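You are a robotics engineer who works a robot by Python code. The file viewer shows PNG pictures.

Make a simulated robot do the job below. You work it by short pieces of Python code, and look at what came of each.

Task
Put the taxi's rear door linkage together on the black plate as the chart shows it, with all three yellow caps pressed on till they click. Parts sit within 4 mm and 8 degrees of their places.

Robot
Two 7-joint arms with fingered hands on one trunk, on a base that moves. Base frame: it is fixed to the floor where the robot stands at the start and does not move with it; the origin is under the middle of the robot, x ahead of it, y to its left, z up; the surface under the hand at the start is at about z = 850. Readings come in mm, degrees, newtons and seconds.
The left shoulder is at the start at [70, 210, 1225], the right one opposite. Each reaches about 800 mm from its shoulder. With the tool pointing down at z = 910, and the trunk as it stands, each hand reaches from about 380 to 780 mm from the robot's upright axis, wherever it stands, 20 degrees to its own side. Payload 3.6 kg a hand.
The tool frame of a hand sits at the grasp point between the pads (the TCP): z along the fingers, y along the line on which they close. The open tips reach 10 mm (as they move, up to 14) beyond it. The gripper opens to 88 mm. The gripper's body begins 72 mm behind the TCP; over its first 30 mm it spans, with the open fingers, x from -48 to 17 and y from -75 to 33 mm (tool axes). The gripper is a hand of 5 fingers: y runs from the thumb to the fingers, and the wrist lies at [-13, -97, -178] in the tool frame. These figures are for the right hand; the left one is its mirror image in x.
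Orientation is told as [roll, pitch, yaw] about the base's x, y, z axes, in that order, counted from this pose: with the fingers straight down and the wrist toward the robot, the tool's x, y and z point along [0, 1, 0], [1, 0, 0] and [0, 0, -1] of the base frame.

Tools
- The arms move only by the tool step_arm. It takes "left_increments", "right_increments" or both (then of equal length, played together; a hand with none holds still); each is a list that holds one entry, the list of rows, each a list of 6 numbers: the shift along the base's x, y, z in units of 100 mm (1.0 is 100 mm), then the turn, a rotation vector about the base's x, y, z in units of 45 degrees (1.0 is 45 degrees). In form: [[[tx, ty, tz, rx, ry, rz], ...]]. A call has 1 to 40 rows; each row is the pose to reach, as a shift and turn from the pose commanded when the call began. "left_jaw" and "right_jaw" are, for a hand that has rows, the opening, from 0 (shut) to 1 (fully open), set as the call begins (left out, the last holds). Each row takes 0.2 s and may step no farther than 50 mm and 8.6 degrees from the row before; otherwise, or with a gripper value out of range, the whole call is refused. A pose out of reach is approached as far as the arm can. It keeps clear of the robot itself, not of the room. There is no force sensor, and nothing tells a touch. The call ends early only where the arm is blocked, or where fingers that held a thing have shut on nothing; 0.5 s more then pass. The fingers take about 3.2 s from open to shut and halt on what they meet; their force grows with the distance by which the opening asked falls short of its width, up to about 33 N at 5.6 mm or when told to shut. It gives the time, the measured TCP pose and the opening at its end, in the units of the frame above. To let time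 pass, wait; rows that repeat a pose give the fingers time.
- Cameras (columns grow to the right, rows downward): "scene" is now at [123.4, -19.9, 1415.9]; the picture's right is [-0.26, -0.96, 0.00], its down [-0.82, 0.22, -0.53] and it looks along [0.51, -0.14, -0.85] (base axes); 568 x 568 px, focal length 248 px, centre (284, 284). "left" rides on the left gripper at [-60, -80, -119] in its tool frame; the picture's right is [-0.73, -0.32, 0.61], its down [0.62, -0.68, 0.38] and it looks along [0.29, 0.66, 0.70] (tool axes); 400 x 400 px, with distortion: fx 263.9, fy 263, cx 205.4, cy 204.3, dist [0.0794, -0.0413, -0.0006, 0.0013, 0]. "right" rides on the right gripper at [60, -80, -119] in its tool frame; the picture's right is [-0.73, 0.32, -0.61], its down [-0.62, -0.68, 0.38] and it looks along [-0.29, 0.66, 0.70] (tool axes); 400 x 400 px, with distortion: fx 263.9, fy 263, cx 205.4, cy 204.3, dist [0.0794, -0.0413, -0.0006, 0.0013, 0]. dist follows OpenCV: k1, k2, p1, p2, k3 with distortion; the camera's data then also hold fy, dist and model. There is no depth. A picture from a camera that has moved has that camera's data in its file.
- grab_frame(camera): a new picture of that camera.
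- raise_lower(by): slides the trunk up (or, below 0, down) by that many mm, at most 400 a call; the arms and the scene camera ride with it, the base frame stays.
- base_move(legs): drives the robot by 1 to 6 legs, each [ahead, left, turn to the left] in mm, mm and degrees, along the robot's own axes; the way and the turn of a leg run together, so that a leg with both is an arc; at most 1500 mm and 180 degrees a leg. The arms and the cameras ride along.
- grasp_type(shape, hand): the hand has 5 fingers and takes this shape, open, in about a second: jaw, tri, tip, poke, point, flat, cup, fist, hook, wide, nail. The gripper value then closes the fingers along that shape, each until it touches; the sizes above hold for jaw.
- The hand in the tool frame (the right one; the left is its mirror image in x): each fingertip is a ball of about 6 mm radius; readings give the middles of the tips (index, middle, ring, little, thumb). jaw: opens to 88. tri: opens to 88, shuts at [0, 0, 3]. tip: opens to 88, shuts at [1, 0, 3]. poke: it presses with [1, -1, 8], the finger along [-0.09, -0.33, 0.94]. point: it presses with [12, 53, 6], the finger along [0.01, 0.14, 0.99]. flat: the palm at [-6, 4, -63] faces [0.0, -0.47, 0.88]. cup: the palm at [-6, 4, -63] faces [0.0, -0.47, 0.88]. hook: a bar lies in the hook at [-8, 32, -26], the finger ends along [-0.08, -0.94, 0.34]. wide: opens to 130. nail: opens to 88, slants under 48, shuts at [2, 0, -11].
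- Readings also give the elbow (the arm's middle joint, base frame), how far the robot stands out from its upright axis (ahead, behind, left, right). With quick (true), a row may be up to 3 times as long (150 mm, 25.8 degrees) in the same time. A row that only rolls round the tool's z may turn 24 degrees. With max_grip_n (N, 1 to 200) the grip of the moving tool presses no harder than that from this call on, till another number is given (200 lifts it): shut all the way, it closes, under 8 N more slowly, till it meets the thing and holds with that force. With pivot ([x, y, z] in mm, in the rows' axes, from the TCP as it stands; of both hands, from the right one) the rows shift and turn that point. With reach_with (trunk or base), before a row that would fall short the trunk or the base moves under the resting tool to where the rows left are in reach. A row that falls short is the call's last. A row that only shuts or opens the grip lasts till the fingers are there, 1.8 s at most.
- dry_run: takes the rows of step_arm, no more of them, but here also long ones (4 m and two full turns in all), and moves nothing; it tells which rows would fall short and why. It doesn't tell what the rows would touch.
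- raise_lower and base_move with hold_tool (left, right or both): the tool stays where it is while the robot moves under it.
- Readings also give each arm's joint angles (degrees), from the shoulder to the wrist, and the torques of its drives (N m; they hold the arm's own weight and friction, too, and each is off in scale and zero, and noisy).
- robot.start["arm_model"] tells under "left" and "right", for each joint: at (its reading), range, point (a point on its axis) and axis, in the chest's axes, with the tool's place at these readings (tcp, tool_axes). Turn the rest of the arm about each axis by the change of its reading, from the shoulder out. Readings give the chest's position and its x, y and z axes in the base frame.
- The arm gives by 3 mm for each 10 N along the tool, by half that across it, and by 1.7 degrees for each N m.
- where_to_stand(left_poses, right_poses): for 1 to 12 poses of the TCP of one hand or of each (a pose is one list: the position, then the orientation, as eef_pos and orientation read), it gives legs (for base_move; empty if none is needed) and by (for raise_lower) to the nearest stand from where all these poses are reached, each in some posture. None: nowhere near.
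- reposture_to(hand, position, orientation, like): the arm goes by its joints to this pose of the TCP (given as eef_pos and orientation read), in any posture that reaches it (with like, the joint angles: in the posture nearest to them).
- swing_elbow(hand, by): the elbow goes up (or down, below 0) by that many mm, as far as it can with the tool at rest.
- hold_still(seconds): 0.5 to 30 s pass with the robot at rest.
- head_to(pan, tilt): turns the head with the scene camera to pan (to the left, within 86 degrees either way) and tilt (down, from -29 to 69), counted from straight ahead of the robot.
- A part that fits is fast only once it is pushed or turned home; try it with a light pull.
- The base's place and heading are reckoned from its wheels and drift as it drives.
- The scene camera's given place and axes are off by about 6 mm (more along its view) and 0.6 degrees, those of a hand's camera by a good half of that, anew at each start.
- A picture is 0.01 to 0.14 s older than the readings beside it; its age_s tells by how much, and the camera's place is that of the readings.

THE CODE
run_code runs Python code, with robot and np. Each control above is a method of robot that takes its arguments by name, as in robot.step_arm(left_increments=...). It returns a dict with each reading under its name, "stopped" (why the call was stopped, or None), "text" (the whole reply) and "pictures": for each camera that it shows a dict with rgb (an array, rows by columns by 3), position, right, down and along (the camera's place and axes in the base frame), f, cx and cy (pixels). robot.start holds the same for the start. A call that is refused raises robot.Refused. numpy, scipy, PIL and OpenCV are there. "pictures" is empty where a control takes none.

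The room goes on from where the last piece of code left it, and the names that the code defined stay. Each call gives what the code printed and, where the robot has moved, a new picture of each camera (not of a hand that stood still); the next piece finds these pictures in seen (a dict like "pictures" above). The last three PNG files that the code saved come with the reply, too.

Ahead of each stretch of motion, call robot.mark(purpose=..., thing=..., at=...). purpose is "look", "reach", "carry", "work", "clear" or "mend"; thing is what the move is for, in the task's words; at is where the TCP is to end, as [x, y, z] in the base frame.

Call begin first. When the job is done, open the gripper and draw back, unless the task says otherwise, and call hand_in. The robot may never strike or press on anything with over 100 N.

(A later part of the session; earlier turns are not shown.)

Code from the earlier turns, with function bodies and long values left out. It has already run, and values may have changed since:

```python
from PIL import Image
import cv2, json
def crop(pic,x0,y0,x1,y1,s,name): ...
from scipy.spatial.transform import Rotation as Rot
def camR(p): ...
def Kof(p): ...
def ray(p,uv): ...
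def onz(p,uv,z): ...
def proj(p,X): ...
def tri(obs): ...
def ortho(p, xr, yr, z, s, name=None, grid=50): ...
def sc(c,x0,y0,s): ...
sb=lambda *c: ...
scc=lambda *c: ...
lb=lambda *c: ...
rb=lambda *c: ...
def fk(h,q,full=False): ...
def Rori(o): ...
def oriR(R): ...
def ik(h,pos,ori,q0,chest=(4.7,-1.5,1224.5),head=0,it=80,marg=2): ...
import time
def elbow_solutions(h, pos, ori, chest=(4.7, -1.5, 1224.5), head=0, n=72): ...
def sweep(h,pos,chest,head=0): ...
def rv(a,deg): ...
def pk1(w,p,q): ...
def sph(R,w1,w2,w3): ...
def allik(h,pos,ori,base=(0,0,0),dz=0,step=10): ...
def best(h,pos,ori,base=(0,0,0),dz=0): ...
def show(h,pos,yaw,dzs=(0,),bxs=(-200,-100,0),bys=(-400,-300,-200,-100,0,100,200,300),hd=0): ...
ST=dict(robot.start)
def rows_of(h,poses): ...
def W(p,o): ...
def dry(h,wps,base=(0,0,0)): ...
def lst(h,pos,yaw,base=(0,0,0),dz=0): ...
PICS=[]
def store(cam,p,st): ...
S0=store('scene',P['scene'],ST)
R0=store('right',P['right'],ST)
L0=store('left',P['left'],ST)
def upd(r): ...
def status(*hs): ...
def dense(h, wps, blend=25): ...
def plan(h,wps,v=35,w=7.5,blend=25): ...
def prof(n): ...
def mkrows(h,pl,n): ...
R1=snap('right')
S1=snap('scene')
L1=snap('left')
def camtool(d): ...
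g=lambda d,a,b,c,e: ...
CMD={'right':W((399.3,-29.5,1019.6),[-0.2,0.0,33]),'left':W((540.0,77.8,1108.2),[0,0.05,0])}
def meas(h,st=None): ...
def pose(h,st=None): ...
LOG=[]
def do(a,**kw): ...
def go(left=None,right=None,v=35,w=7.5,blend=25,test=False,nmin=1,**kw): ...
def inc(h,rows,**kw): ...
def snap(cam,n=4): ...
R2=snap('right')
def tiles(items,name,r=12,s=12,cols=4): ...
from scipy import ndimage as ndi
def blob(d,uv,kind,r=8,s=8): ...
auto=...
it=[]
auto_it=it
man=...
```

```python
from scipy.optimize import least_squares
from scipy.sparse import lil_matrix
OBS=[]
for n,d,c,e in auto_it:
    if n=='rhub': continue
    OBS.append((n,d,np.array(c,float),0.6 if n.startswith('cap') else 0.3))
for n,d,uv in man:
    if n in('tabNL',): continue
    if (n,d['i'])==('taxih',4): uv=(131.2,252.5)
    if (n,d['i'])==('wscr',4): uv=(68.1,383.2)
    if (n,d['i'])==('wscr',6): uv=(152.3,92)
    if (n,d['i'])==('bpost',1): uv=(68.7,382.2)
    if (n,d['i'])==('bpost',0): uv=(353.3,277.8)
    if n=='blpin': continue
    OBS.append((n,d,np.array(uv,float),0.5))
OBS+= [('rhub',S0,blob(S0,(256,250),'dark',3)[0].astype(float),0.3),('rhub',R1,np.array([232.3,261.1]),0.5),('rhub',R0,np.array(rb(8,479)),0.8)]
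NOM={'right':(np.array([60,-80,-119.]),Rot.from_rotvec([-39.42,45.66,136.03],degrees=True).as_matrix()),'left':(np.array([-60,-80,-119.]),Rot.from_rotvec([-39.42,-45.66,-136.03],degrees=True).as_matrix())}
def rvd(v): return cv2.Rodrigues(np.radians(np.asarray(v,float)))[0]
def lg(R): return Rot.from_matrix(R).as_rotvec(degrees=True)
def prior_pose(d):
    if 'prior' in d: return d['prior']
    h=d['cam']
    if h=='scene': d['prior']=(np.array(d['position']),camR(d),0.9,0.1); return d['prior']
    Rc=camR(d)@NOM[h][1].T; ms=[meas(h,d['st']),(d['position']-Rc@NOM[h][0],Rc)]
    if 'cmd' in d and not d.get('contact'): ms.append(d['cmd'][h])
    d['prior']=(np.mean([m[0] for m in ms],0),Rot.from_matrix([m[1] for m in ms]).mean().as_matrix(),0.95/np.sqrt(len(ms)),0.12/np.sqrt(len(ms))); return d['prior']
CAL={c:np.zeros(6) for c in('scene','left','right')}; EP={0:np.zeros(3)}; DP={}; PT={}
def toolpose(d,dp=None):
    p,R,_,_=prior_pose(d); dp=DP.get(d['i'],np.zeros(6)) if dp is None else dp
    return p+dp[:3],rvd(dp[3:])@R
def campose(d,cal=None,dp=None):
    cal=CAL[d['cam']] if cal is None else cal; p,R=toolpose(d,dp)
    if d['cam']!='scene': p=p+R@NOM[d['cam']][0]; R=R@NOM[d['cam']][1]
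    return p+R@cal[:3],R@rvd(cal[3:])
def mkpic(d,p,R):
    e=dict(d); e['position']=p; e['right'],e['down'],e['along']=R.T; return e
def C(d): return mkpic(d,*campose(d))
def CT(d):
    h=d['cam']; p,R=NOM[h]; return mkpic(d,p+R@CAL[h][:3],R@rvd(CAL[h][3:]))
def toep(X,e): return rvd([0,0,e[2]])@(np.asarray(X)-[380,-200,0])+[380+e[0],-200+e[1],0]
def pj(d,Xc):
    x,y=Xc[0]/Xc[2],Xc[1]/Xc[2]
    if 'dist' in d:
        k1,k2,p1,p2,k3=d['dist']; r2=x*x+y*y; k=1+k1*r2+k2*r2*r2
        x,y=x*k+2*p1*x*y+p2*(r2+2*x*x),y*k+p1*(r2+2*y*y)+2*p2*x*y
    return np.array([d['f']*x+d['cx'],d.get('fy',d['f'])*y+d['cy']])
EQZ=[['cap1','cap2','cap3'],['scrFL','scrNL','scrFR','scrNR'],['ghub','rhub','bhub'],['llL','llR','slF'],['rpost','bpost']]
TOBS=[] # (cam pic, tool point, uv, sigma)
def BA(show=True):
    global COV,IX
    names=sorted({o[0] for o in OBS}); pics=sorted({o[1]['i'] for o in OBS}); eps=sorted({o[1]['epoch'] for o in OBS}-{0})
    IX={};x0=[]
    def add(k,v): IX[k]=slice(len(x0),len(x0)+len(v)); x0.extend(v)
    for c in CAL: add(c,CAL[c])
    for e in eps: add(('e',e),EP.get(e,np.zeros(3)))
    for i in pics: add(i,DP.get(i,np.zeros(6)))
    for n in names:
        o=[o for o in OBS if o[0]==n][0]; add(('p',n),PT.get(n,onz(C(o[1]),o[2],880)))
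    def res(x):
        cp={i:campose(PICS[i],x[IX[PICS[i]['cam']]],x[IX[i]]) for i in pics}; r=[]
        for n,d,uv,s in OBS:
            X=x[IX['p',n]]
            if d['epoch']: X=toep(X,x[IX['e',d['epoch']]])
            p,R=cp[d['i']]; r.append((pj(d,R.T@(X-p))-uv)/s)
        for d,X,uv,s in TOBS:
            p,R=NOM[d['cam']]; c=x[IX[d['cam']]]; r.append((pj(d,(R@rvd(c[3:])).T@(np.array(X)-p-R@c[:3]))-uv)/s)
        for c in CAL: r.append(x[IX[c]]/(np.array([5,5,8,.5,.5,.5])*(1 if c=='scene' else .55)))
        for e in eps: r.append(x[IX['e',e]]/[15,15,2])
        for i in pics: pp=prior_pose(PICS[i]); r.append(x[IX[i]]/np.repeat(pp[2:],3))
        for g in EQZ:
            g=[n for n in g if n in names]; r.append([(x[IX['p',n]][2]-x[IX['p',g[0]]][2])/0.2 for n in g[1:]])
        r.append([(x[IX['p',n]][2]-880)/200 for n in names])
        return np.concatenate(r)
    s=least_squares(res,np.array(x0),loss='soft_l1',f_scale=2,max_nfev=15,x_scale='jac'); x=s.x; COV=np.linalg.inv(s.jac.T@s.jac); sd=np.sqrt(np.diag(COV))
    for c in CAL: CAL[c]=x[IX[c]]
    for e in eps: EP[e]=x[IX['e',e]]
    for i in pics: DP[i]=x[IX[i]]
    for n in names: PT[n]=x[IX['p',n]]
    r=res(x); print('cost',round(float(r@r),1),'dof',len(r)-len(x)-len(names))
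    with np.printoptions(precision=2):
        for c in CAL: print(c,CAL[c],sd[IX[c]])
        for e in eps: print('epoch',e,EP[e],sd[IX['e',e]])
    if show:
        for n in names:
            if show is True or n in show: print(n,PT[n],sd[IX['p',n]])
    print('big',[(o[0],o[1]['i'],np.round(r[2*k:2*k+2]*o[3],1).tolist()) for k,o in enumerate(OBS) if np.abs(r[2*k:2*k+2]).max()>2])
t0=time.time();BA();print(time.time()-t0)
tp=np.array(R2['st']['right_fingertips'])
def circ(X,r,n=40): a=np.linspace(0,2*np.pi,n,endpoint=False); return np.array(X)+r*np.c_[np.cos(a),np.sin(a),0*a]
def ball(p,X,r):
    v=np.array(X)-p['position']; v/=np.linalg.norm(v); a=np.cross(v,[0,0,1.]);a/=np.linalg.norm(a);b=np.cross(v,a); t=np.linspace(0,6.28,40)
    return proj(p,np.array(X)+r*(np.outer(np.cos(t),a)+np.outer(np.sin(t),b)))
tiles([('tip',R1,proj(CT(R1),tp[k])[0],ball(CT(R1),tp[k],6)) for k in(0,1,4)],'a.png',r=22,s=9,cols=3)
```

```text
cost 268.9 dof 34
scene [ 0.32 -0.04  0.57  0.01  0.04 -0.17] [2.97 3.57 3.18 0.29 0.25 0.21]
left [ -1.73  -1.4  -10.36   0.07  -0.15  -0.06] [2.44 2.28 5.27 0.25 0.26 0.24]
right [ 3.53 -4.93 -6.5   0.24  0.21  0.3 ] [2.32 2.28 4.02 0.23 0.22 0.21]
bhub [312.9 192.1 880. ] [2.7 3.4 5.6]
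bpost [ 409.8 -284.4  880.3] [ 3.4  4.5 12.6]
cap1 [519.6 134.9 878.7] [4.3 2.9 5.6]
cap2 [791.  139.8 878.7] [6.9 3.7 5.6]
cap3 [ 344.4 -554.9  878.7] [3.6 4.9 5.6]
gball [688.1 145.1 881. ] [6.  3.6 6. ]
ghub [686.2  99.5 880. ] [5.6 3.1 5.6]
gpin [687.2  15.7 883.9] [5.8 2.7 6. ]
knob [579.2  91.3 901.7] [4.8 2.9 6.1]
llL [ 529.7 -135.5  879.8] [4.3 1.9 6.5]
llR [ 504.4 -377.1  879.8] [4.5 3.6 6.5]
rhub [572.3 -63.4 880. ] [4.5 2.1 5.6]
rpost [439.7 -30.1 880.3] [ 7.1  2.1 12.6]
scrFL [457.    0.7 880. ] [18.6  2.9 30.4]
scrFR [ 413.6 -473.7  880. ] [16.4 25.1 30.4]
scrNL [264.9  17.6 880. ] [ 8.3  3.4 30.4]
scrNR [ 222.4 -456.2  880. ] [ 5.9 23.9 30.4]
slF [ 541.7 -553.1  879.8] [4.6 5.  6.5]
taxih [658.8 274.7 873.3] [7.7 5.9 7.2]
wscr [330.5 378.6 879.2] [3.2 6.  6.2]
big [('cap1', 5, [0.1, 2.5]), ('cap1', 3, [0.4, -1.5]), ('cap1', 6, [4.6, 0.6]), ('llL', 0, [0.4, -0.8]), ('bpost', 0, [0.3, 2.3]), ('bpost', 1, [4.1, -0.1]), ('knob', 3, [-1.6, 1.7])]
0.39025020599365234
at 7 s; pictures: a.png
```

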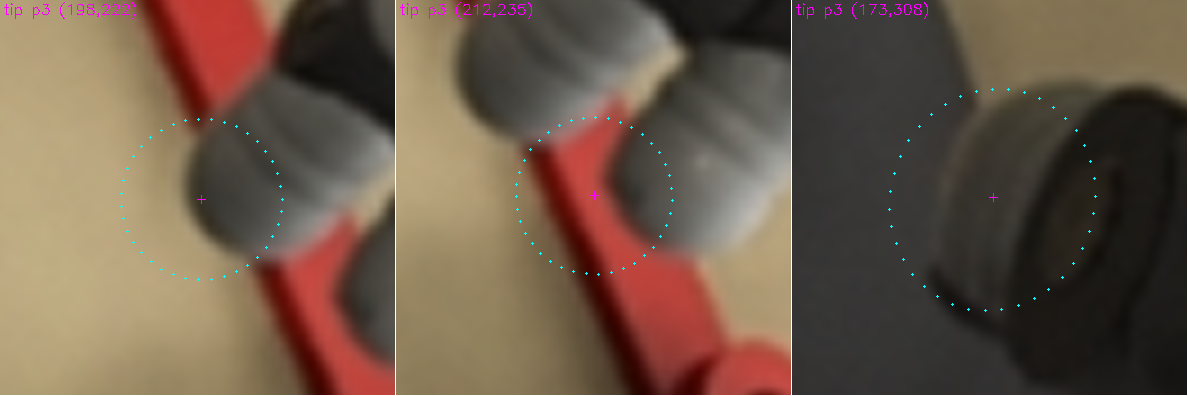

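```python
class _S: pass
def least_squares_gn(res,x0,**kw):
    x=np.array(x0,float)
    for it in range(7):
        r=res(x)
        if it in(0,1,3): J=np.array([(res(x+1e-3*e)-r)/1e-3 for e in np.eye(len(x))]).T
        w=np.ones(len(r))
        if it>=3: n=2*len(OBS); w[:n]=1/np.sqrt(np.maximum(1,np.abs(r[:n])/2))
        x=x-np.linalg.lstsq(J*w[:,None],r*w,rcond=None)[0]
    s=_S(); s.x=x; s.jac=J*w[:,None]; return s
lsq=least_squares; least_squares=least_squares_gn
BA()
tiles([('tip',R1,proj(CT(R1),tp[k])[0],ball(CT(R1),tp[k],6)) for k in(0,1,4)],'a.png',r=22,s=9,cols=3)
```

```text
cost 9.7 dof 34
scene [-0.52  0.56  5.68 -0.2   0.2  -0.34] [2.66 3.41 2.6  0.27 0.23 0.19]
left [ 1.3  -0.69 -1.03  0.04  0.08  0.04] [2.19 2.12 3.33 0.24 0.24 0.23]
right [ 0.27 -2.29  0.25  0.29  0.05  0.1 ] [1.89 1.79 2.89 0.2  0.19 0.17]
bhub [313.5 192.9 870.8] [2.1 2.6 4.1]
bpost [ 409.5 -278.4  889.9] [2.5 1.9 5.4]
cap1 [527.4 137.2 858.9] [3.2 2.4 3.7]
cap2 [805.2 143.4 858.9] [5.4 3.  3.7]
cap3 [ 350.9 -571.6  858.9] [3.1 3.7 3.7]
gball [691.6 145.2 870.2] [4.8 3.  4.6]
ghub [688.4  99.  870.8] [4.5 2.6 4.1]
gpin [687.7  14.9 877.1] [4.5 2.3 4.4]
knob [581.2  91.  895.9] [3.5 2.3 3.9]
llL [ 533.9 -136.2  865.3] [3.3 1.7 4.8]
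llR [ 510.7 -384.   865.3] [3.5 3.  4.8]
rhub [574.3 -64.2 870.8] [3.5 1.8 4.1]
rpost [431.4 -30.7 889.9] [3.4 1.7 5.4]
scrFL [469.3   0.5 853. ] [17.4  2.5 28.7]
scrFR [ 425.5 -493.6  853. ] [15.4 24.  28.7]
scrNL [270.1  18.  853. ] [ 7.6  3.  28.7]
scrNR [ 226.5 -476.3  853. ] [ 5.4 22.8 28.7]
slF [ 548.2 -562.7  865.3] [3.6 4.  4.8]
taxih [666.3 279.3 857.7] [6.6 5.  5.8]
wscr [329.7 377.8 871.4] [2.6 5.  4.8]
big []
at 7 s; pictures: a.png
```

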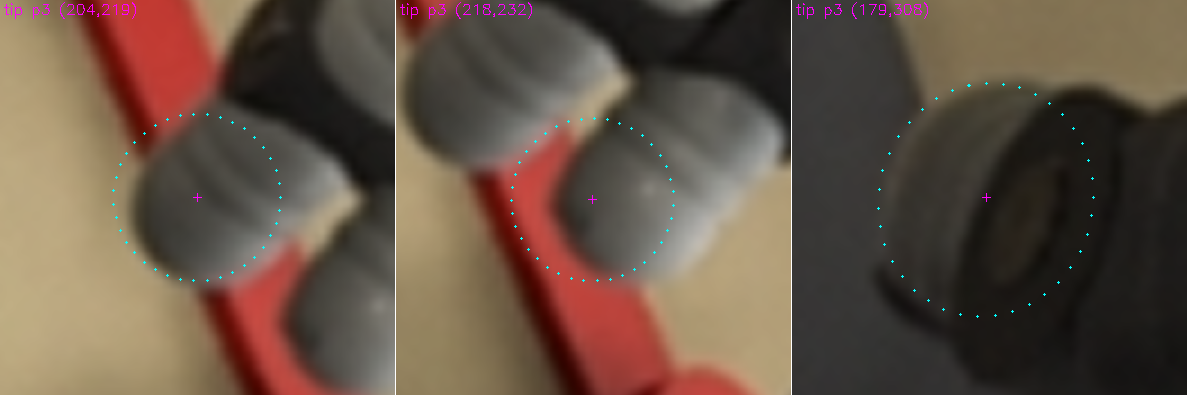

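```python
def sample(d,uv):
    uv=np.asarray(uv,float); return np.stack([ndi.map_coordinates(d['rgb'][...,c].astype(float),[uv[...,1],uv[...,0]],order=1,mode='nearest') for c in range(3)],-1)
def fitcirc(p,X,r,w=1.5,arc=(0,360),fixr=False,n=72,its=3):
    # horizontal circle at height X[2]; edge search along the radius
    c=np.array(X,float); a=np.radians(np.linspace(arc[0],arc[1],n,endpoint=False)); U=np.c_[np.cos(a),np.sin(a),0*a]
    for it in range(its):
        t=np.linspace(-w,w,41); pts=c+U[:,None,:]*(r+t)[None,:,None]
        col=sample(p,proj(p,pts.reshape(-1,3)).reshape(n,41,2))
        mmpp=np.linalg.norm(c-p['position'])/p['f']
        g=np.linalg.norm(ndi.gaussian_filter1d(col,0.5*mmpp/(t[1]-t[0]),axis=1,order=1,mode='nearest'),axis=2)
        k=g.argmax(1); e=t[k]; wt=np.minimum(g.max(1),np.median(g.max(1)))*((k>0)&(k<40)); A=U[:,:2] if fixr else np.c_[U[:,:2],np.ones(n)]; ww=wt.copy()
        for _ in range(6):
            s=np.linalg.lstsq(A*ww[:,None],e*ww,rcond=None)[0]; rs=e-A@s; ww=wt/(1+(rs/(0.5*mmpp))**2)
        c[:2]+=s[:2]; r+=0 if fixr else s[2]
    return c,r,float(np.median(np.abs(rs)))
def overlay(p,curves,box,s,name):
    x0,y0,x1,y1=box; U,V=np.meshgrid((x0+np.arange(int((x1-x0)*s))/s).astype(np.float32),(y0+np.arange(int((y1-y0)*s))/s).astype(np.float32))
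    im=cv2.remap(p['rgb'],U,V,cv2.INTER_CUBIC); cols=[(0,255,255),(255,0,255),(0,255,0),(255,255,0),(255,128,0)]
    for i,cv in enumerate(curves):
        for q in proj(p,cv): cv2.circle(im,(int(round((q[0]-x0)*s)),int(round((q[1]-y0)*s))),1,cols[i%5],-1)
    if name: Image.fromarray(im).save(name)
    return im
def seg(a,b,n=25): return np.linspace(np.array(a,float),np.array(b,float),n)
def bar(a,b,w,z):
    a=np.r_[a[:2],z];b=np.r_[b[:2],z];u=(b-a)/np.linalg.norm(b-a);n=np.array([-u[1],u[0],0])*w/2
    return np.r_[seg(a+n,b+n),seg(a-n,b-n)]
at=lambda X,z: np.r_[X[0],X[1],z]
p=C(R2); hb=PT['bhub']
print(fitcirc(p,hb,6)); c,rh,_=fitcirc(p,hb,14); print(c,rh)
pin=onz(p,rb(122,1155),877); print('pin',pin,np.linalg.norm((pin-c)[:2]),np.degrees(np.arctan2(*(pin-c)[1::-1])))
print(fitcirc(p,pin,4,w=1))
u=(pin-c)[:2]/np.linalg.norm((pin-c)[:2]); sp=c[:2]+60*np.array([-u[1],u[0]])
overlay(p,[np.r_[circ(c,rh),circ(c,6)],np.r_[circ(at(c,851),rh),bar(c,pin,20,851),bar(c,sp,20,851)],np.r_[bar(c,pin,20,859),bar(c,sp,20,859),circ(at(c,859),rh),circ(at(pin,859),10)],circ(pin,4)],(0,225,200,400),6,'a.png')
```

```text
(array([313.7, 193.1, 870.8]), np.float64(6.078460756081222), 0.014824825627848572)
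[313.6 193.  870.8] 13.849922292262786
pin [284.9 124.5 877. ] 74.28289983890576 -112.73928071609454
(array([284.8, 124.4, 877. ]), np.float64(3.3608717915656205), 0.0377808120414014)
at 7 s; pictures: a.png
```

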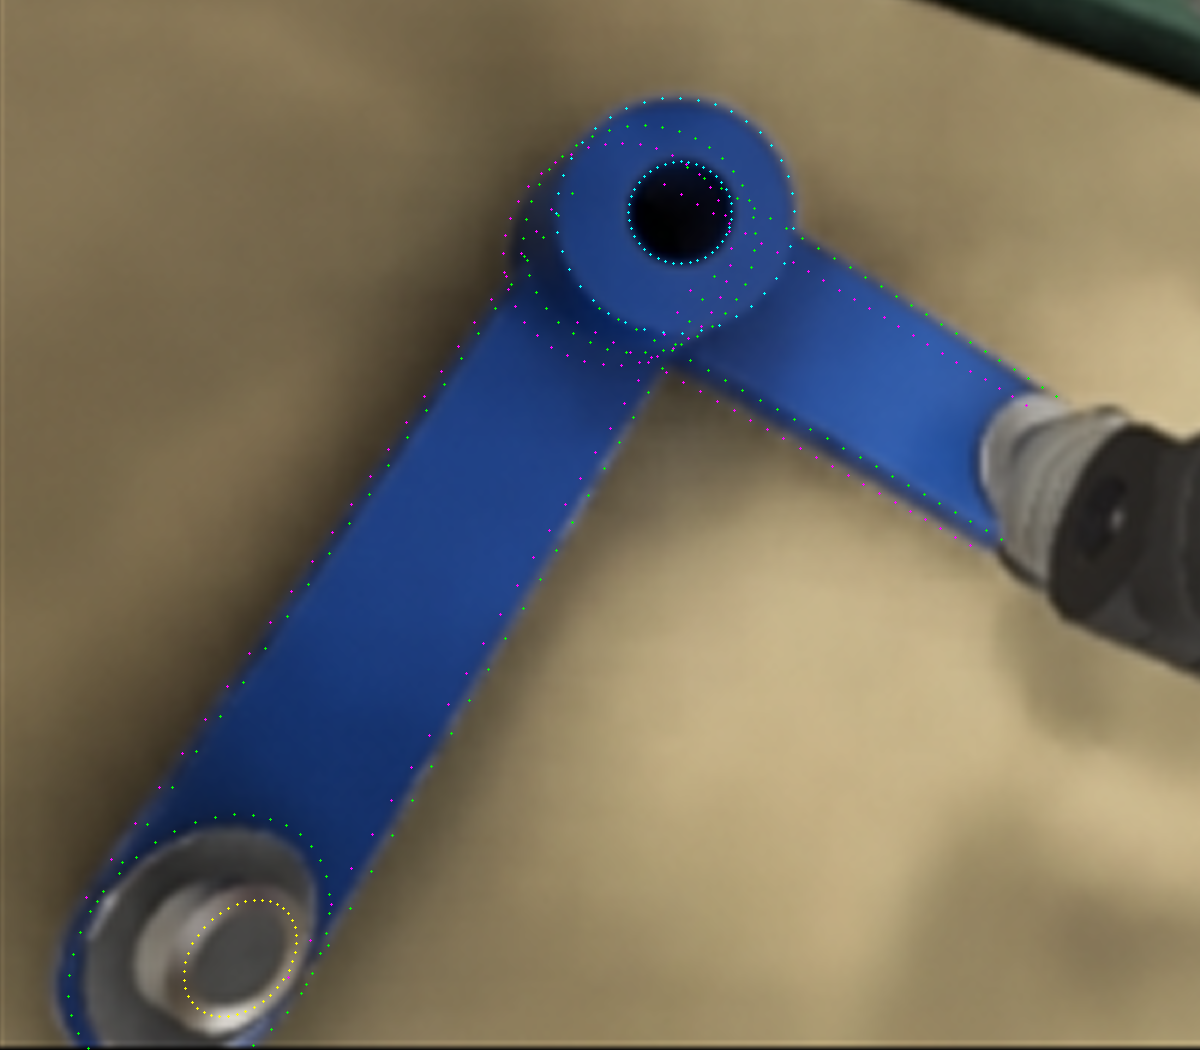

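```python
r=go(right=[W((342.2,181,873),67.3)],v=22,right_jaw=0.36)
R3=snap('right')
p=C(R3)
overlay(p,[np.r_[circ(c,rh),circ(c,6)],np.r_[circ(at(c,851),rh),bar(c,pin,20,851),bar(c,sp,20,851)],np.r_[bar(c,pin,20,859),bar(c,sp,20,859),circ(at(c,859),rh),circ(at(pin,859),10)],circ(pin,4)],(0,160,260,400),4.5,'a.png')
```

```text
rows 5
right cmd [342.2 181.  873. ] [ 0.   0.  67.3] meas-cmd [-1.8 -0.1  2.5] [-0.2 -0.   0.1]
right [340.4, 180.9, 875.5] [-0.1, 0.2, 67.4] w 31.4 q [75.7, 0.9, -109.3, 102.6, -139.3, 49.0, -125.8] 
   tq [9.78, -0.9, 6.21, 1.64, -0.21, -0.32, 0.0] tips [[6.9, 22.1, 3.0], [-7.2, 20.8, 2.1], [-21.0, -6.2, -46.7], [-29.7, -6.6, -52.4], [0.1, -21.5, 3.0]]
t 8.2 chest [4.8, 1.0, 1224.3] base [0.3, -1.1, 0.1]
pic 8 right 8.2
at 8 s; pictures: scene, right, a.png
```

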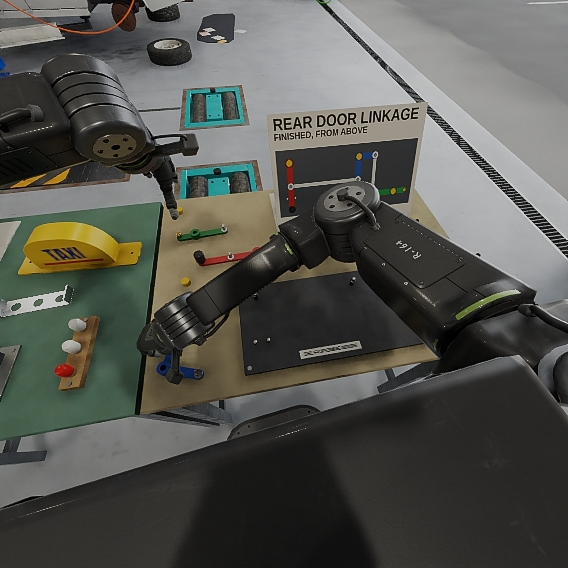

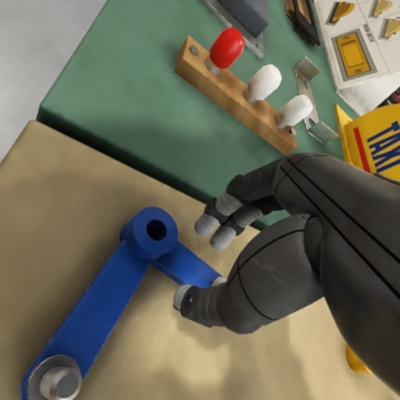

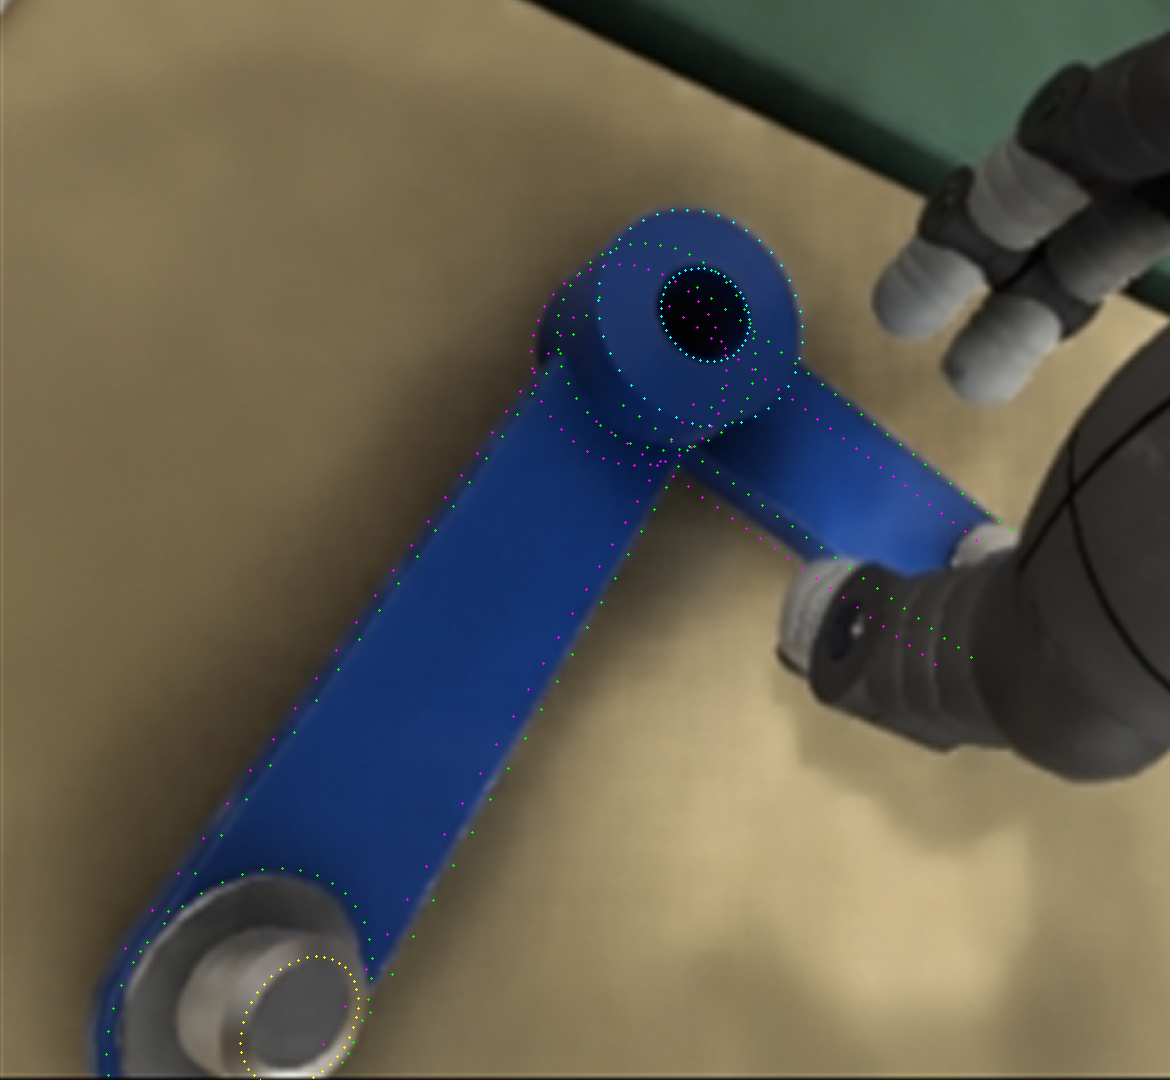

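```python
def addc(name,d,X,r,s=0.25,**kw):
    p=C(d); c,rr,e=fitcirc(p,X,r,**kw); uv=proj(p,c)[0]
    global OBS; OBS=[o for o in OBS if not(o[0]==name and o[1] is d)]+[(name,d,uv,s)]
    print(name,d['i'],c,round(rr,2),round(e,2)); return (name,d,uv,proj(p,circ(c,rr)))
def addb(name,d,uv,kind,r,s=0.3):
    c,e=blob(d,uv,kind,r); c,e=blob(d,c,kind,r)
    global OBS; OBS=[o for o in OBS if not(o[0]==name and o[1] is d)]+[(name,d,c.astype(float),s)]
    return (name,d,c,e)
it=[addc('bhub',R2,c,6),addc('bhub',R3,c,6),addc('blpin',R2,pin,3.4,w=.8),addc('blpin',R3,onz(C(R3),(66.5,386.5),877),3.4,w=.8)]
OBS.append(('wscr',R3,np.array([194.,49.3]),0.7)); it.append(('wscr',R3,(194,49.3)))
tiles(it,'a.png',r=20,s=6,cols=5)
EQZ.append(['gpin','blpin'])
BA()
for d in(R2,R3): print(fitcirc(C(d),PT['bhub'],14),fitcirc(C(d),PT['bhub'],6),toolpose(d)[0],d['cmd']['right'][0])
```

```text
bhub 6 [313.7 193.1 870.8] 6.08 0.01
bhub 8 [313.3 193.1 870.8] 6.13 0.07
blpin 6 [284.8 124.4 877. ] 3.36 0.04
blpin 8 [284.8 124.8 877. ] 3.41 0.04
cost 10.7 dof 40
scene [-0.81  0.77  5.69 -0.19  0.18 -0.33] [2.5  3.27 2.55 0.26 0.22 0.19]
left [ 0.95 -0.8  -0.78  0.04  0.06  0.05] [2.13 2.1  3.18 0.24 0.24 0.23]
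right [ 0.18 -2.4   0.79  0.32  0.03  0.13] [1.85 1.7  2.65 0.19 0.18 0.16]
bhub [314.1 194.  869.3] [1.9 2.2 3.5]
blpin [284.9 125.1 876.8] [1.8 1.7 3.9]
bpost [ 410.1 -278.4  888.8] [2.2 1.9 5.1]
cap1 [528.1 137.9 858. ] [2.9 2.1 3.3]
cap2 [806.7 144.2 858. ] [4.8 2.9 3.3]
cap3 [ 351.3 -571.9  858. ] [3.  3.5 3.3]
gball [693.  146.1 869. ] [4.3 2.8 4.2]
ghub [690.1  99.8 869.3] [3.7 2.4 3.5]
gpin [688.5  15.2 876.8] [3.9 2.2 3.9]
knob [582.1  91.7 895. ] [3.2 2.1 3.6]
llL [ 534.8 -136.   864.1] [2.9 1.7 4.4]
llR [ 511.5 -384.2  864.1] [3.3 2.9 4.4]
rhub [575.5 -63.9 869.3] [2.9 1.8 3.5]
rpost [432.  -30.3 888.8] [3.2 1.6 5.1]
scrFL [470.3   1.  851.3] [17.   2.5 28.1]
scrFR [ 426.4 -494.4  851.3] [15.1 23.5 28.1]
scrNL [270.5  18.6 851.3] [ 7.5  2.8 28.1]
scrNR [ 226.8 -477.   851.3] [ 5.3 22.4 28.1]
slF [ 549.  -563.2  864.1] [3.3 3.9 4.4]
taxih [667.2 280.3 856.8] [6.2 4.8 5.4]
wscr [329.7 378.4 871.1] [2.2 3.7 3.6]
big []
(array([314.1, 193.9, 869.3]), np.float64(13.927898571356819), 0.06839958993584519) (array([314.2, 194. , 869.3]), np.float64(6.117739559470609), 0.011829719149618776) [341.  181.8 935.5] [342. 181. 935.]
(array([314. , 193.9, 869.3]), np.float64(13.927596764390266), 0.07352910170041531) (array([314.1, 194. , 869.3]), np.float64(6.190217670025919), 0.06532972612310764) [341.1 181.3 873.8] [342.2 181.  873. ]
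at 8 s; pictures: a.png
```

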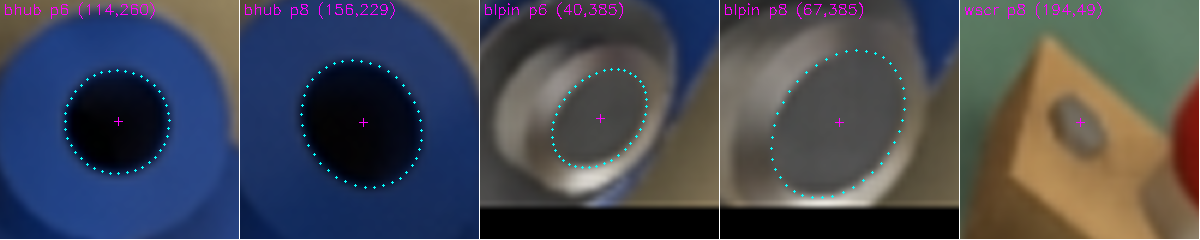

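```python
r=go(right=[W((343.4,181.3,858.7),67.2)],v=10)
R4=snap('right')
r=inc('right',[[0,0,0]],right_jaw=0.0,max_grip_n=20)
R5=snap('right')
c=PT['bhub'];pin=PT['blpin'];u=(pin-c)[:2]/np.linalg.norm((pin-c)[:2]); sp=c[:2]+60*np.array([-u[1],u[0]])
for d,n in((R4,'a.png'),(R5,'b.png')):
    overlay(C(d),[np.r_[circ(c,14),circ(c,6.2)],np.r_[circ(at(c,851),rh),bar(c,pin,20,851),bar(c,sp,20,851)],np.r_[bar(c,pin,20,859),bar(c,sp,20,859),circ(at(c,859),rh)],circ(pin,3.4)],(0,160,260,400),4,n)
```

```text
rows 3
right cmd [343.4 181.3 858.7] [ 0.   0.  67.2] meas-cmd [-0.8 -0.8  1.6] [-0.2 -0.   0.2]
right [342.6, 180.5, 860.3] [-0.1, 0.2, 67.4] w 31.1 q [74.1, 0.7, -110.3, 100.8, -140.9, 47.7, -125.9] 
   tq [9.65, -1.05, 6.08, 1.58, -0.21, -0.37, 0.0] tips [[6.9, 22.1, 3.0], [-7.2, 20.8, 2.1], [-21.0, -6.2, -46.7], [-29.7, -6.6, -52.4], [0.1, -21.5, 3.0]]
t 9.3 chest [4.7, 1.0, 1224.3] base [0.3, -1.1, 0.1]
pic 9 right 9.3
right cmd [343.4 181.3 858.7] [ 0.   0.  67.2] meas-cmd [-0.9 -0.9  1.4] [-0.2 -0.   0.2]
right [342.5, 180.4, 860.1] [-0.1, 0.2, 67.4] w 15.1 q [74.0, 0.7, -110.3, 100.8, -141.0, 47.7, -125.9] 
   tq [10.04, -0.86, 6.51, 1.9, -0.19, -0.37, -0.03] tips [[7.2, 14.3, 2.6], [-7.5, 13.6, 3.4], [-20.8, -5.6, -52.7], [-29.7, -7.4, -56.3], [-0.2, -11.6, 1.7]]
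t 11.1 chest [4.7, 0.9, 1224.3] base [0.3, -1.1, 0.1]
pic 10 right 11.1
at 11 s; pictures: scene, right, a.png, b.png
```

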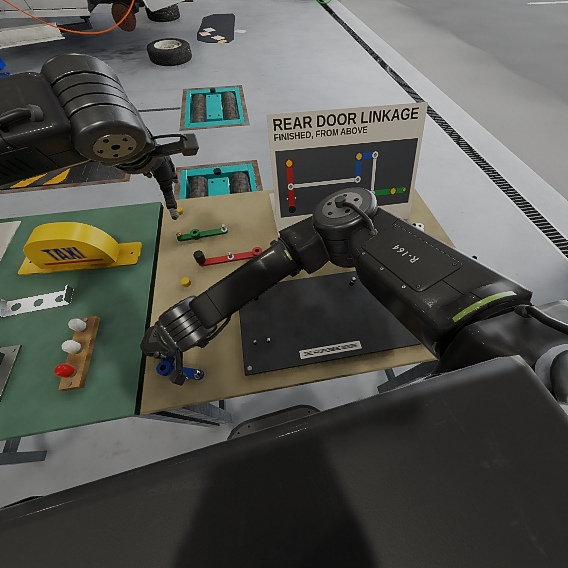

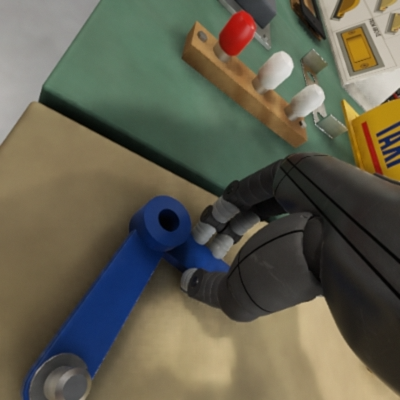

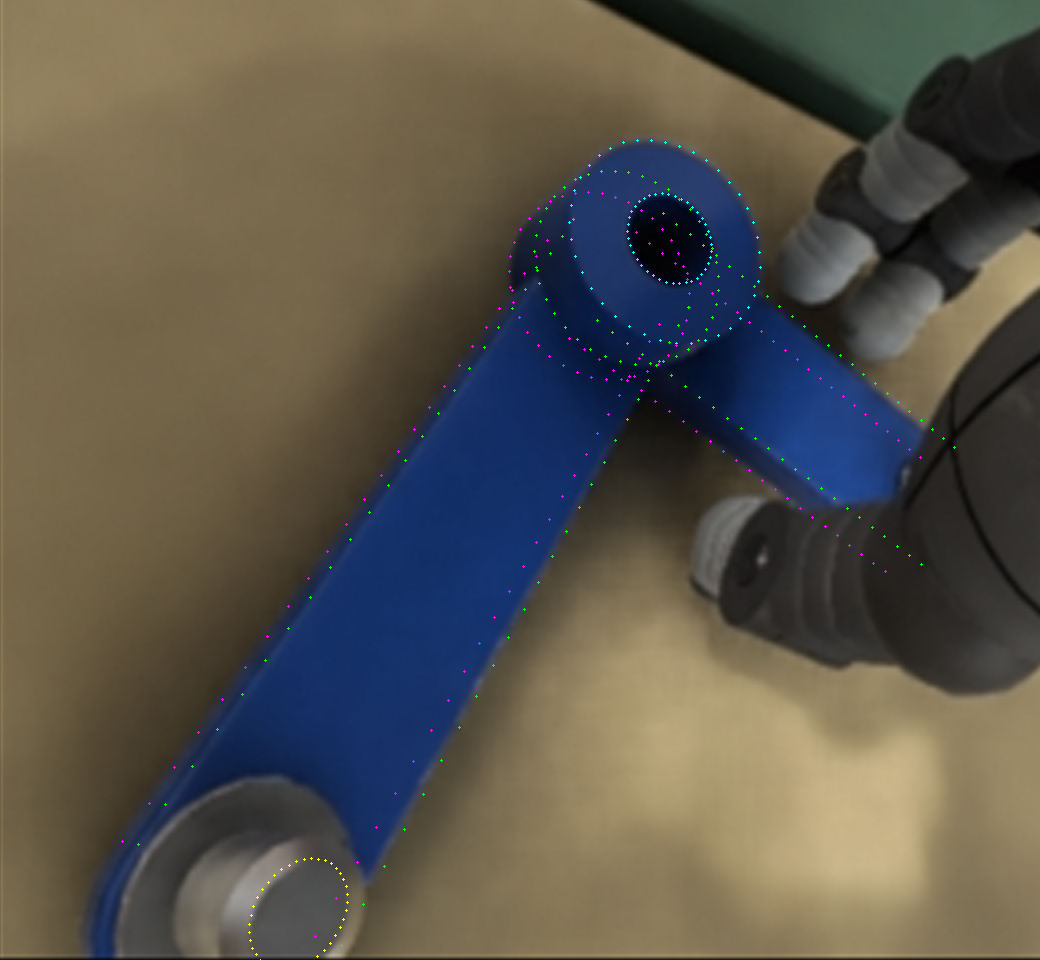

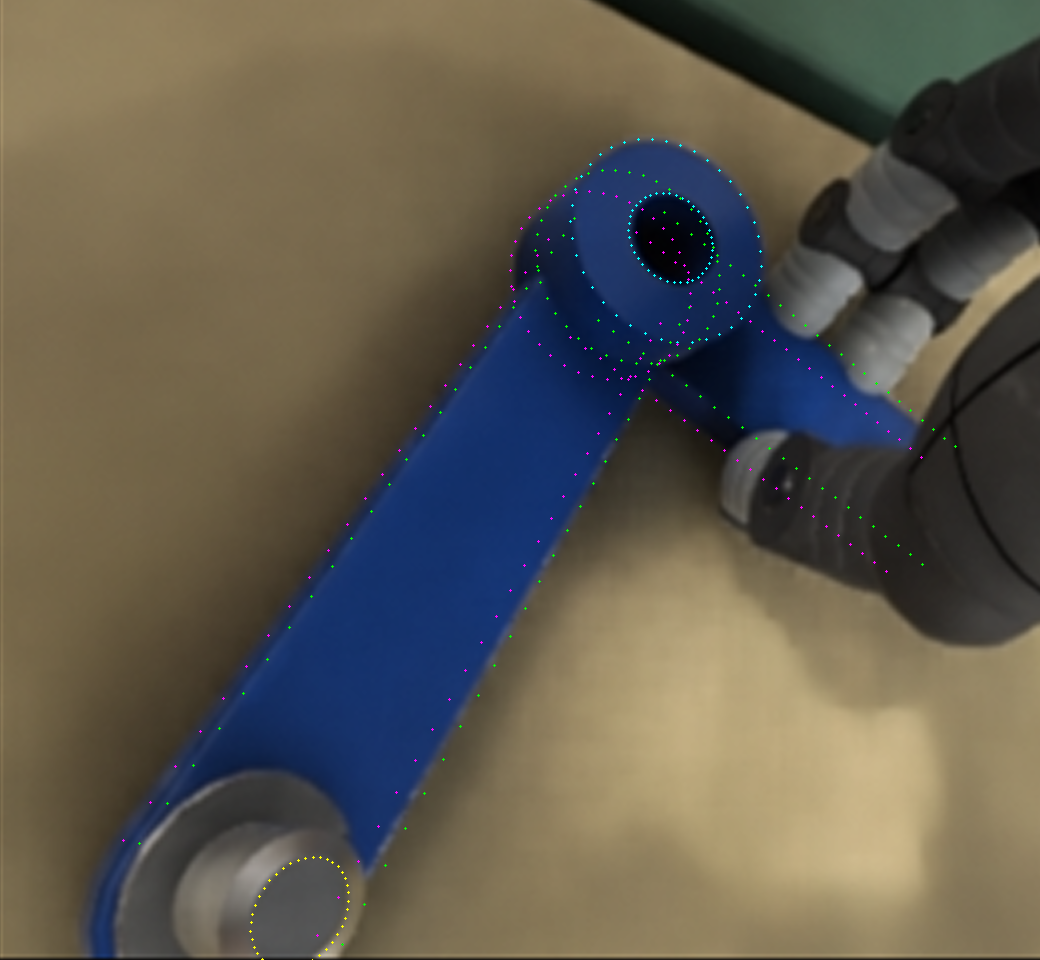

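```python
robot.mark(purpose='carry',thing='blue crank',at=[407,-309,868])
r=inc('right',[[0,0,4],[0,0,12],[0,0,24],[0,0,36],[0,0,44]])
R6=snap('right');S3=snap('scene')
Image.fromarray(np.hstack([overlay(C(d),[],(0,160,260,400),2.6,None) for d in(R5,R6)])).save('a.png')
```

```text
right cmd [343.4 181.3 902.7] [ 0.   0.  67.2] meas-cmd [-1.   0.3 -0.5] [-0.3 -0.1  0.1]
!!! stopped in row 5 (right hand): the held thing left the tool; the commanded pose is now the measured one time_s: 12.6
left_eef_pos: [539.3, 79.5, 1107.7]
left_orientation: [-0.1, 0.1, 0.0]
left_gripper_width: 87.7
left_shape: jaw
left_fingertips: [[-5.3, 48.9, 2.0], [8.7, 49.8, 2.6], [22.5, 49.8, 0.5], [36.1, 48.2, -16.0], [-0.5, -50.0, 0.9]]
left_joint angles: [102.1, 35.1, -92.8, 109.4, 64.8, -81.1, 76.8]
left_joint torques: [8.68, -0.97, 9.0, -0.67, -0.57, 0.13, -0.03]
left_elbow: [333.4, 361.6, 1279.0]
right_eef_pos: [342.4, 181.6, 902.2]
right_orientation: [-0.2, 0.2, 67.3]
right_gripper_width: 0.0
right_shape: tri
right_fingertips: [[7.9, 6.2, 3.2], [-6.2, 3.9, 3.2], [-21.0, -6.5, -46.5], [-30.1, -6.3, -51.8], [0.3, -3.8, 2.0]]
right_joint angles: [79.0, 1.2, -107.3, 105.1, -135.8, 50.7, -125.9]
right_joint torques: [10.48, -0.29, 6.66, 1.68, -0.08, -0.26, -0.08]
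right_elbow: [368.0, -190.6, 1157.7]
right joints allow a turn about the tool's z of: [60.0, -20.0]
trunk travel left (down, up): [-760.0, 180.0]
robot x, y, heading: [0.3, -1.1, 0.1]
stands out: [604.0, 267.0, 425.0, 270.0]
chest position: [4.7, 1.0, 1224.3]
chest axes: [[1.0, 0.0, -0.003], [0.0, 1.0, -0.0009], [0.003, 0.0009, 1.0]]
head pan, tilt: [-15.2, 57.9]
stopped in row 5 (right hand): the held thing left the tool; the commanded pose is now the measured one
right [342.4, 181.6, 902.2] [-0.2, 0.2, 67.3] w 0.0 q [79.0, 1.2, -107.3, 105.1, -135.8, 50.7, -125.9] 
   tq [10.48, -0.29, 6.66, 1.68, -0.08, -0.26, -0.08] tips [[7.9, 6.2, 3.2], [-6.2, 3.9, 3.2], [-21.0, -6.5, -46.5], [-30.1, -6.3, -51.8], [0.3, -3.8, 2.0]]
t 12.6 chest [4.7, 1.0, 1224.3] base [0.3, -1.1, 0.1]
pic 11 right 12.6
pic 12 scene 12.6
at 13 s; pictures: scene, right, a.png
```

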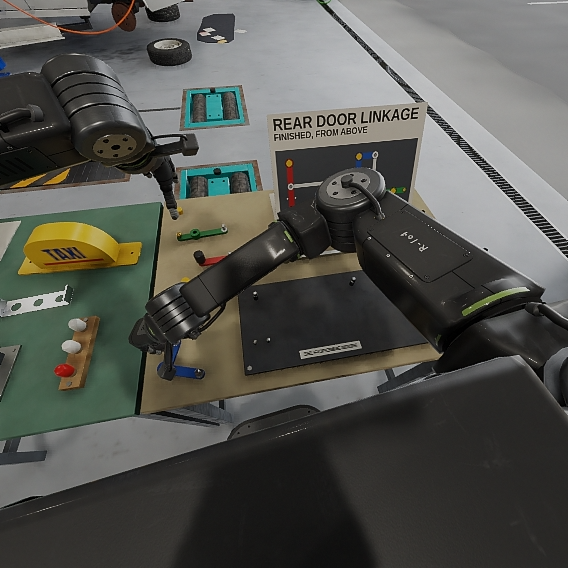

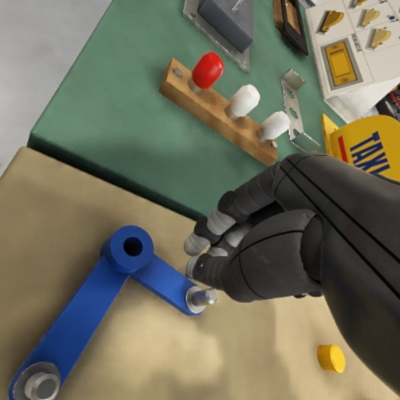

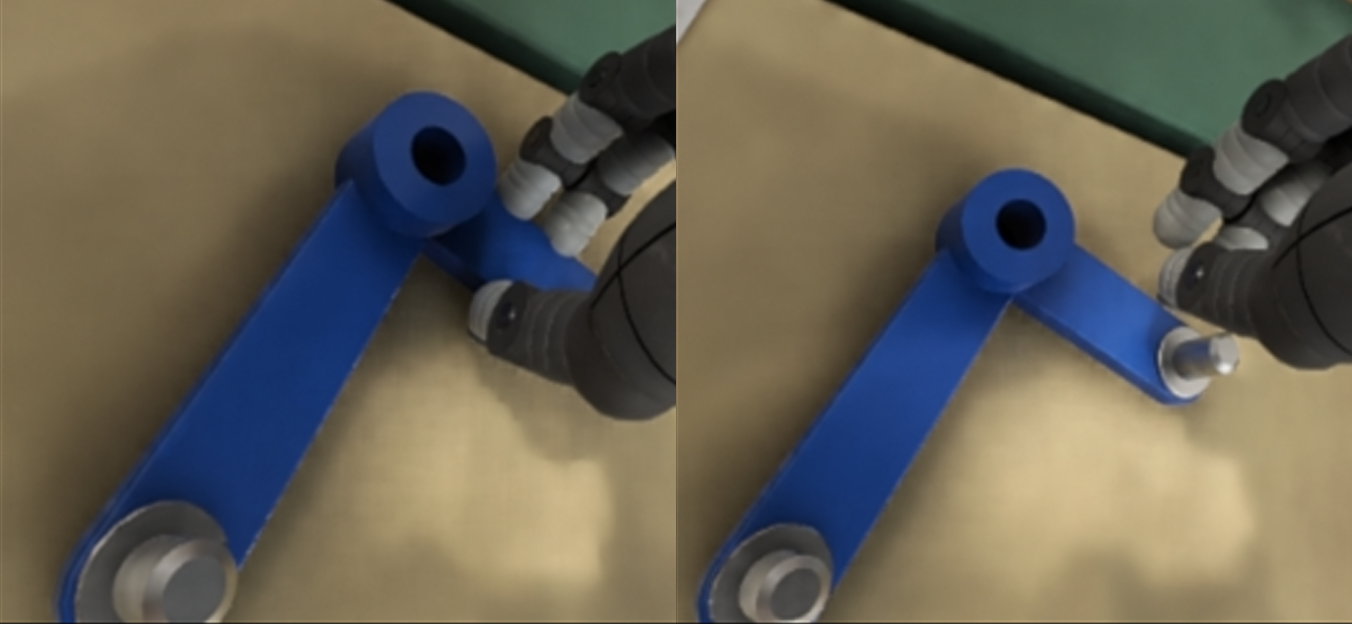

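```python
def fitz(p,c,r,z0,arc,dz=5):
    # height of a circle about a known axis, by edge strength
    a=np.radians(np.linspace(*arc,30)); U=np.c_[np.cos(a),np.sin(a),0*a]; zs=np.arange(z0-dz,z0+dz,0.1)
    col=np.array([sample(p,proj(p,at(c,z)+r*U)).mean(0) for z in zs]); g=np.linalg.norm(ndi.gaussian_filter1d(col,4,axis=0,order=1),axis=1)
    return round(zs[g.argmax()],1)
def profile(p,a,b,z,offs):
    a=at(a,z);b=at(b,z);u=(b-a)/np.linalg.norm(b-a);n=np.array([-u[1],u[0],0])
    return np.array([sample(p,proj(p,seg(a+n*o,b+n*o))).mean(0) for o in offs])
def edges(p,a,b,z,lo=-16,hi=16):
    offs=np.arange(lo,hi,0.1); g=np.linalg.norm(ndi.gaussian_filter1d(profile(p,a,b,z,offs),2,axis=0,order=1),axis=1)
    return [(round(float(offs[i]),1),round(float(g[i]),1)) for i in range(1,len(g)-1) if g[i]>g[i-1] and g[i]>=g[i+1] and g[i]>1.0]
for d in (R2,R3,R4,R6):
    p=C(d); c,rr,_=fitcirc(p,PT['bhub'],14,w=2.5,its=5); c2,r2,_=fitcirc(p,c,6.2); pn,rp,e=fitcirc(p,PT['blpin'],3.4,w=1,its=5)
    u=(pn-c)[:2]/np.linalg.norm((pn-c)[:2]); v=np.array([-u[1],u[0]])
    print(d['i'],c,round(rr,2),round(r2,2),pn,round(rp,2),'hub bottom',fitz(p,c,rr,851,(150,190)),'junction',fitz(p,c,rr,859,(225,260)))
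    print('   long',edges(p,c[:2]+25*u,c[:2]+55*u,859),'\n   short',edges(p,c[:2]+17*v,c[:2]+32*v,859))
p=C(R6); overlay(p,[],(90,215,230,325),8,'a.png')
overlay(C(R0),[],(10,200,110,290),10,'b.png')
overlay(C(R1),[],(210,330,290,400),12,'c.png')
```

```text
6 [314.1 193.9 869.3] 13.93 6.12 [284.9 125.1 876.8] 3.35 hub bottom 851.9 junction 859.2
   long [(-15.0, 1.0), (-14.1, 1.0), (-10.0, 4.0), (9.3, 4.4), (14.9, 1.3)] 
   short [(-15.4, 1.0), (-12.2, 4.0), (-10.0, 3.3), (9.7, 4.2)]
8 [313.9 193.9 869.3] 13.93 6.19 [284.9 125.1 876.8] 3.4 hub bottom 851.8 junction 855.7
   long [(-11.0, 3.2), (-10.0, 3.4), (9.5, 4.7), (14.3, 1.5)] 
   short [(-13.3, 4.7), (-10.3, 2.1), (-9.2, 1.1), (9.6, 4.5)]
9 [314.1 193.7 869.3] 13.97 6.19 [285.1 124.7 876.8] 3.42 hub bottom 851.4 junction 854.9
   long [(-11.3, 3.2), (-10.1, 3.5), (9.4, 4.6), (14.5, 1.3)] 
   short [(-13.8, 2.8), (-10.3, 2.6), (9.5, 3.0), (14.0, 1.8)]
11 [314.5 192.6 869.3] 14.08 6.21 [285.3 123.6 876.8] 4.33 hub bottom 851.3 junction 854.8
   long [(-12.9, 1.0), (-9.7, 4.5), (9.9, 5.1), (14.5, 1.4), (15.3, 1.4)] 
   short [(-15.3, 1.4), (-12.6, 4.3), (-10.0, 3.4), (10.0, 4.9)]
at 13 s; pictures: a.png, b.png, c.png
```

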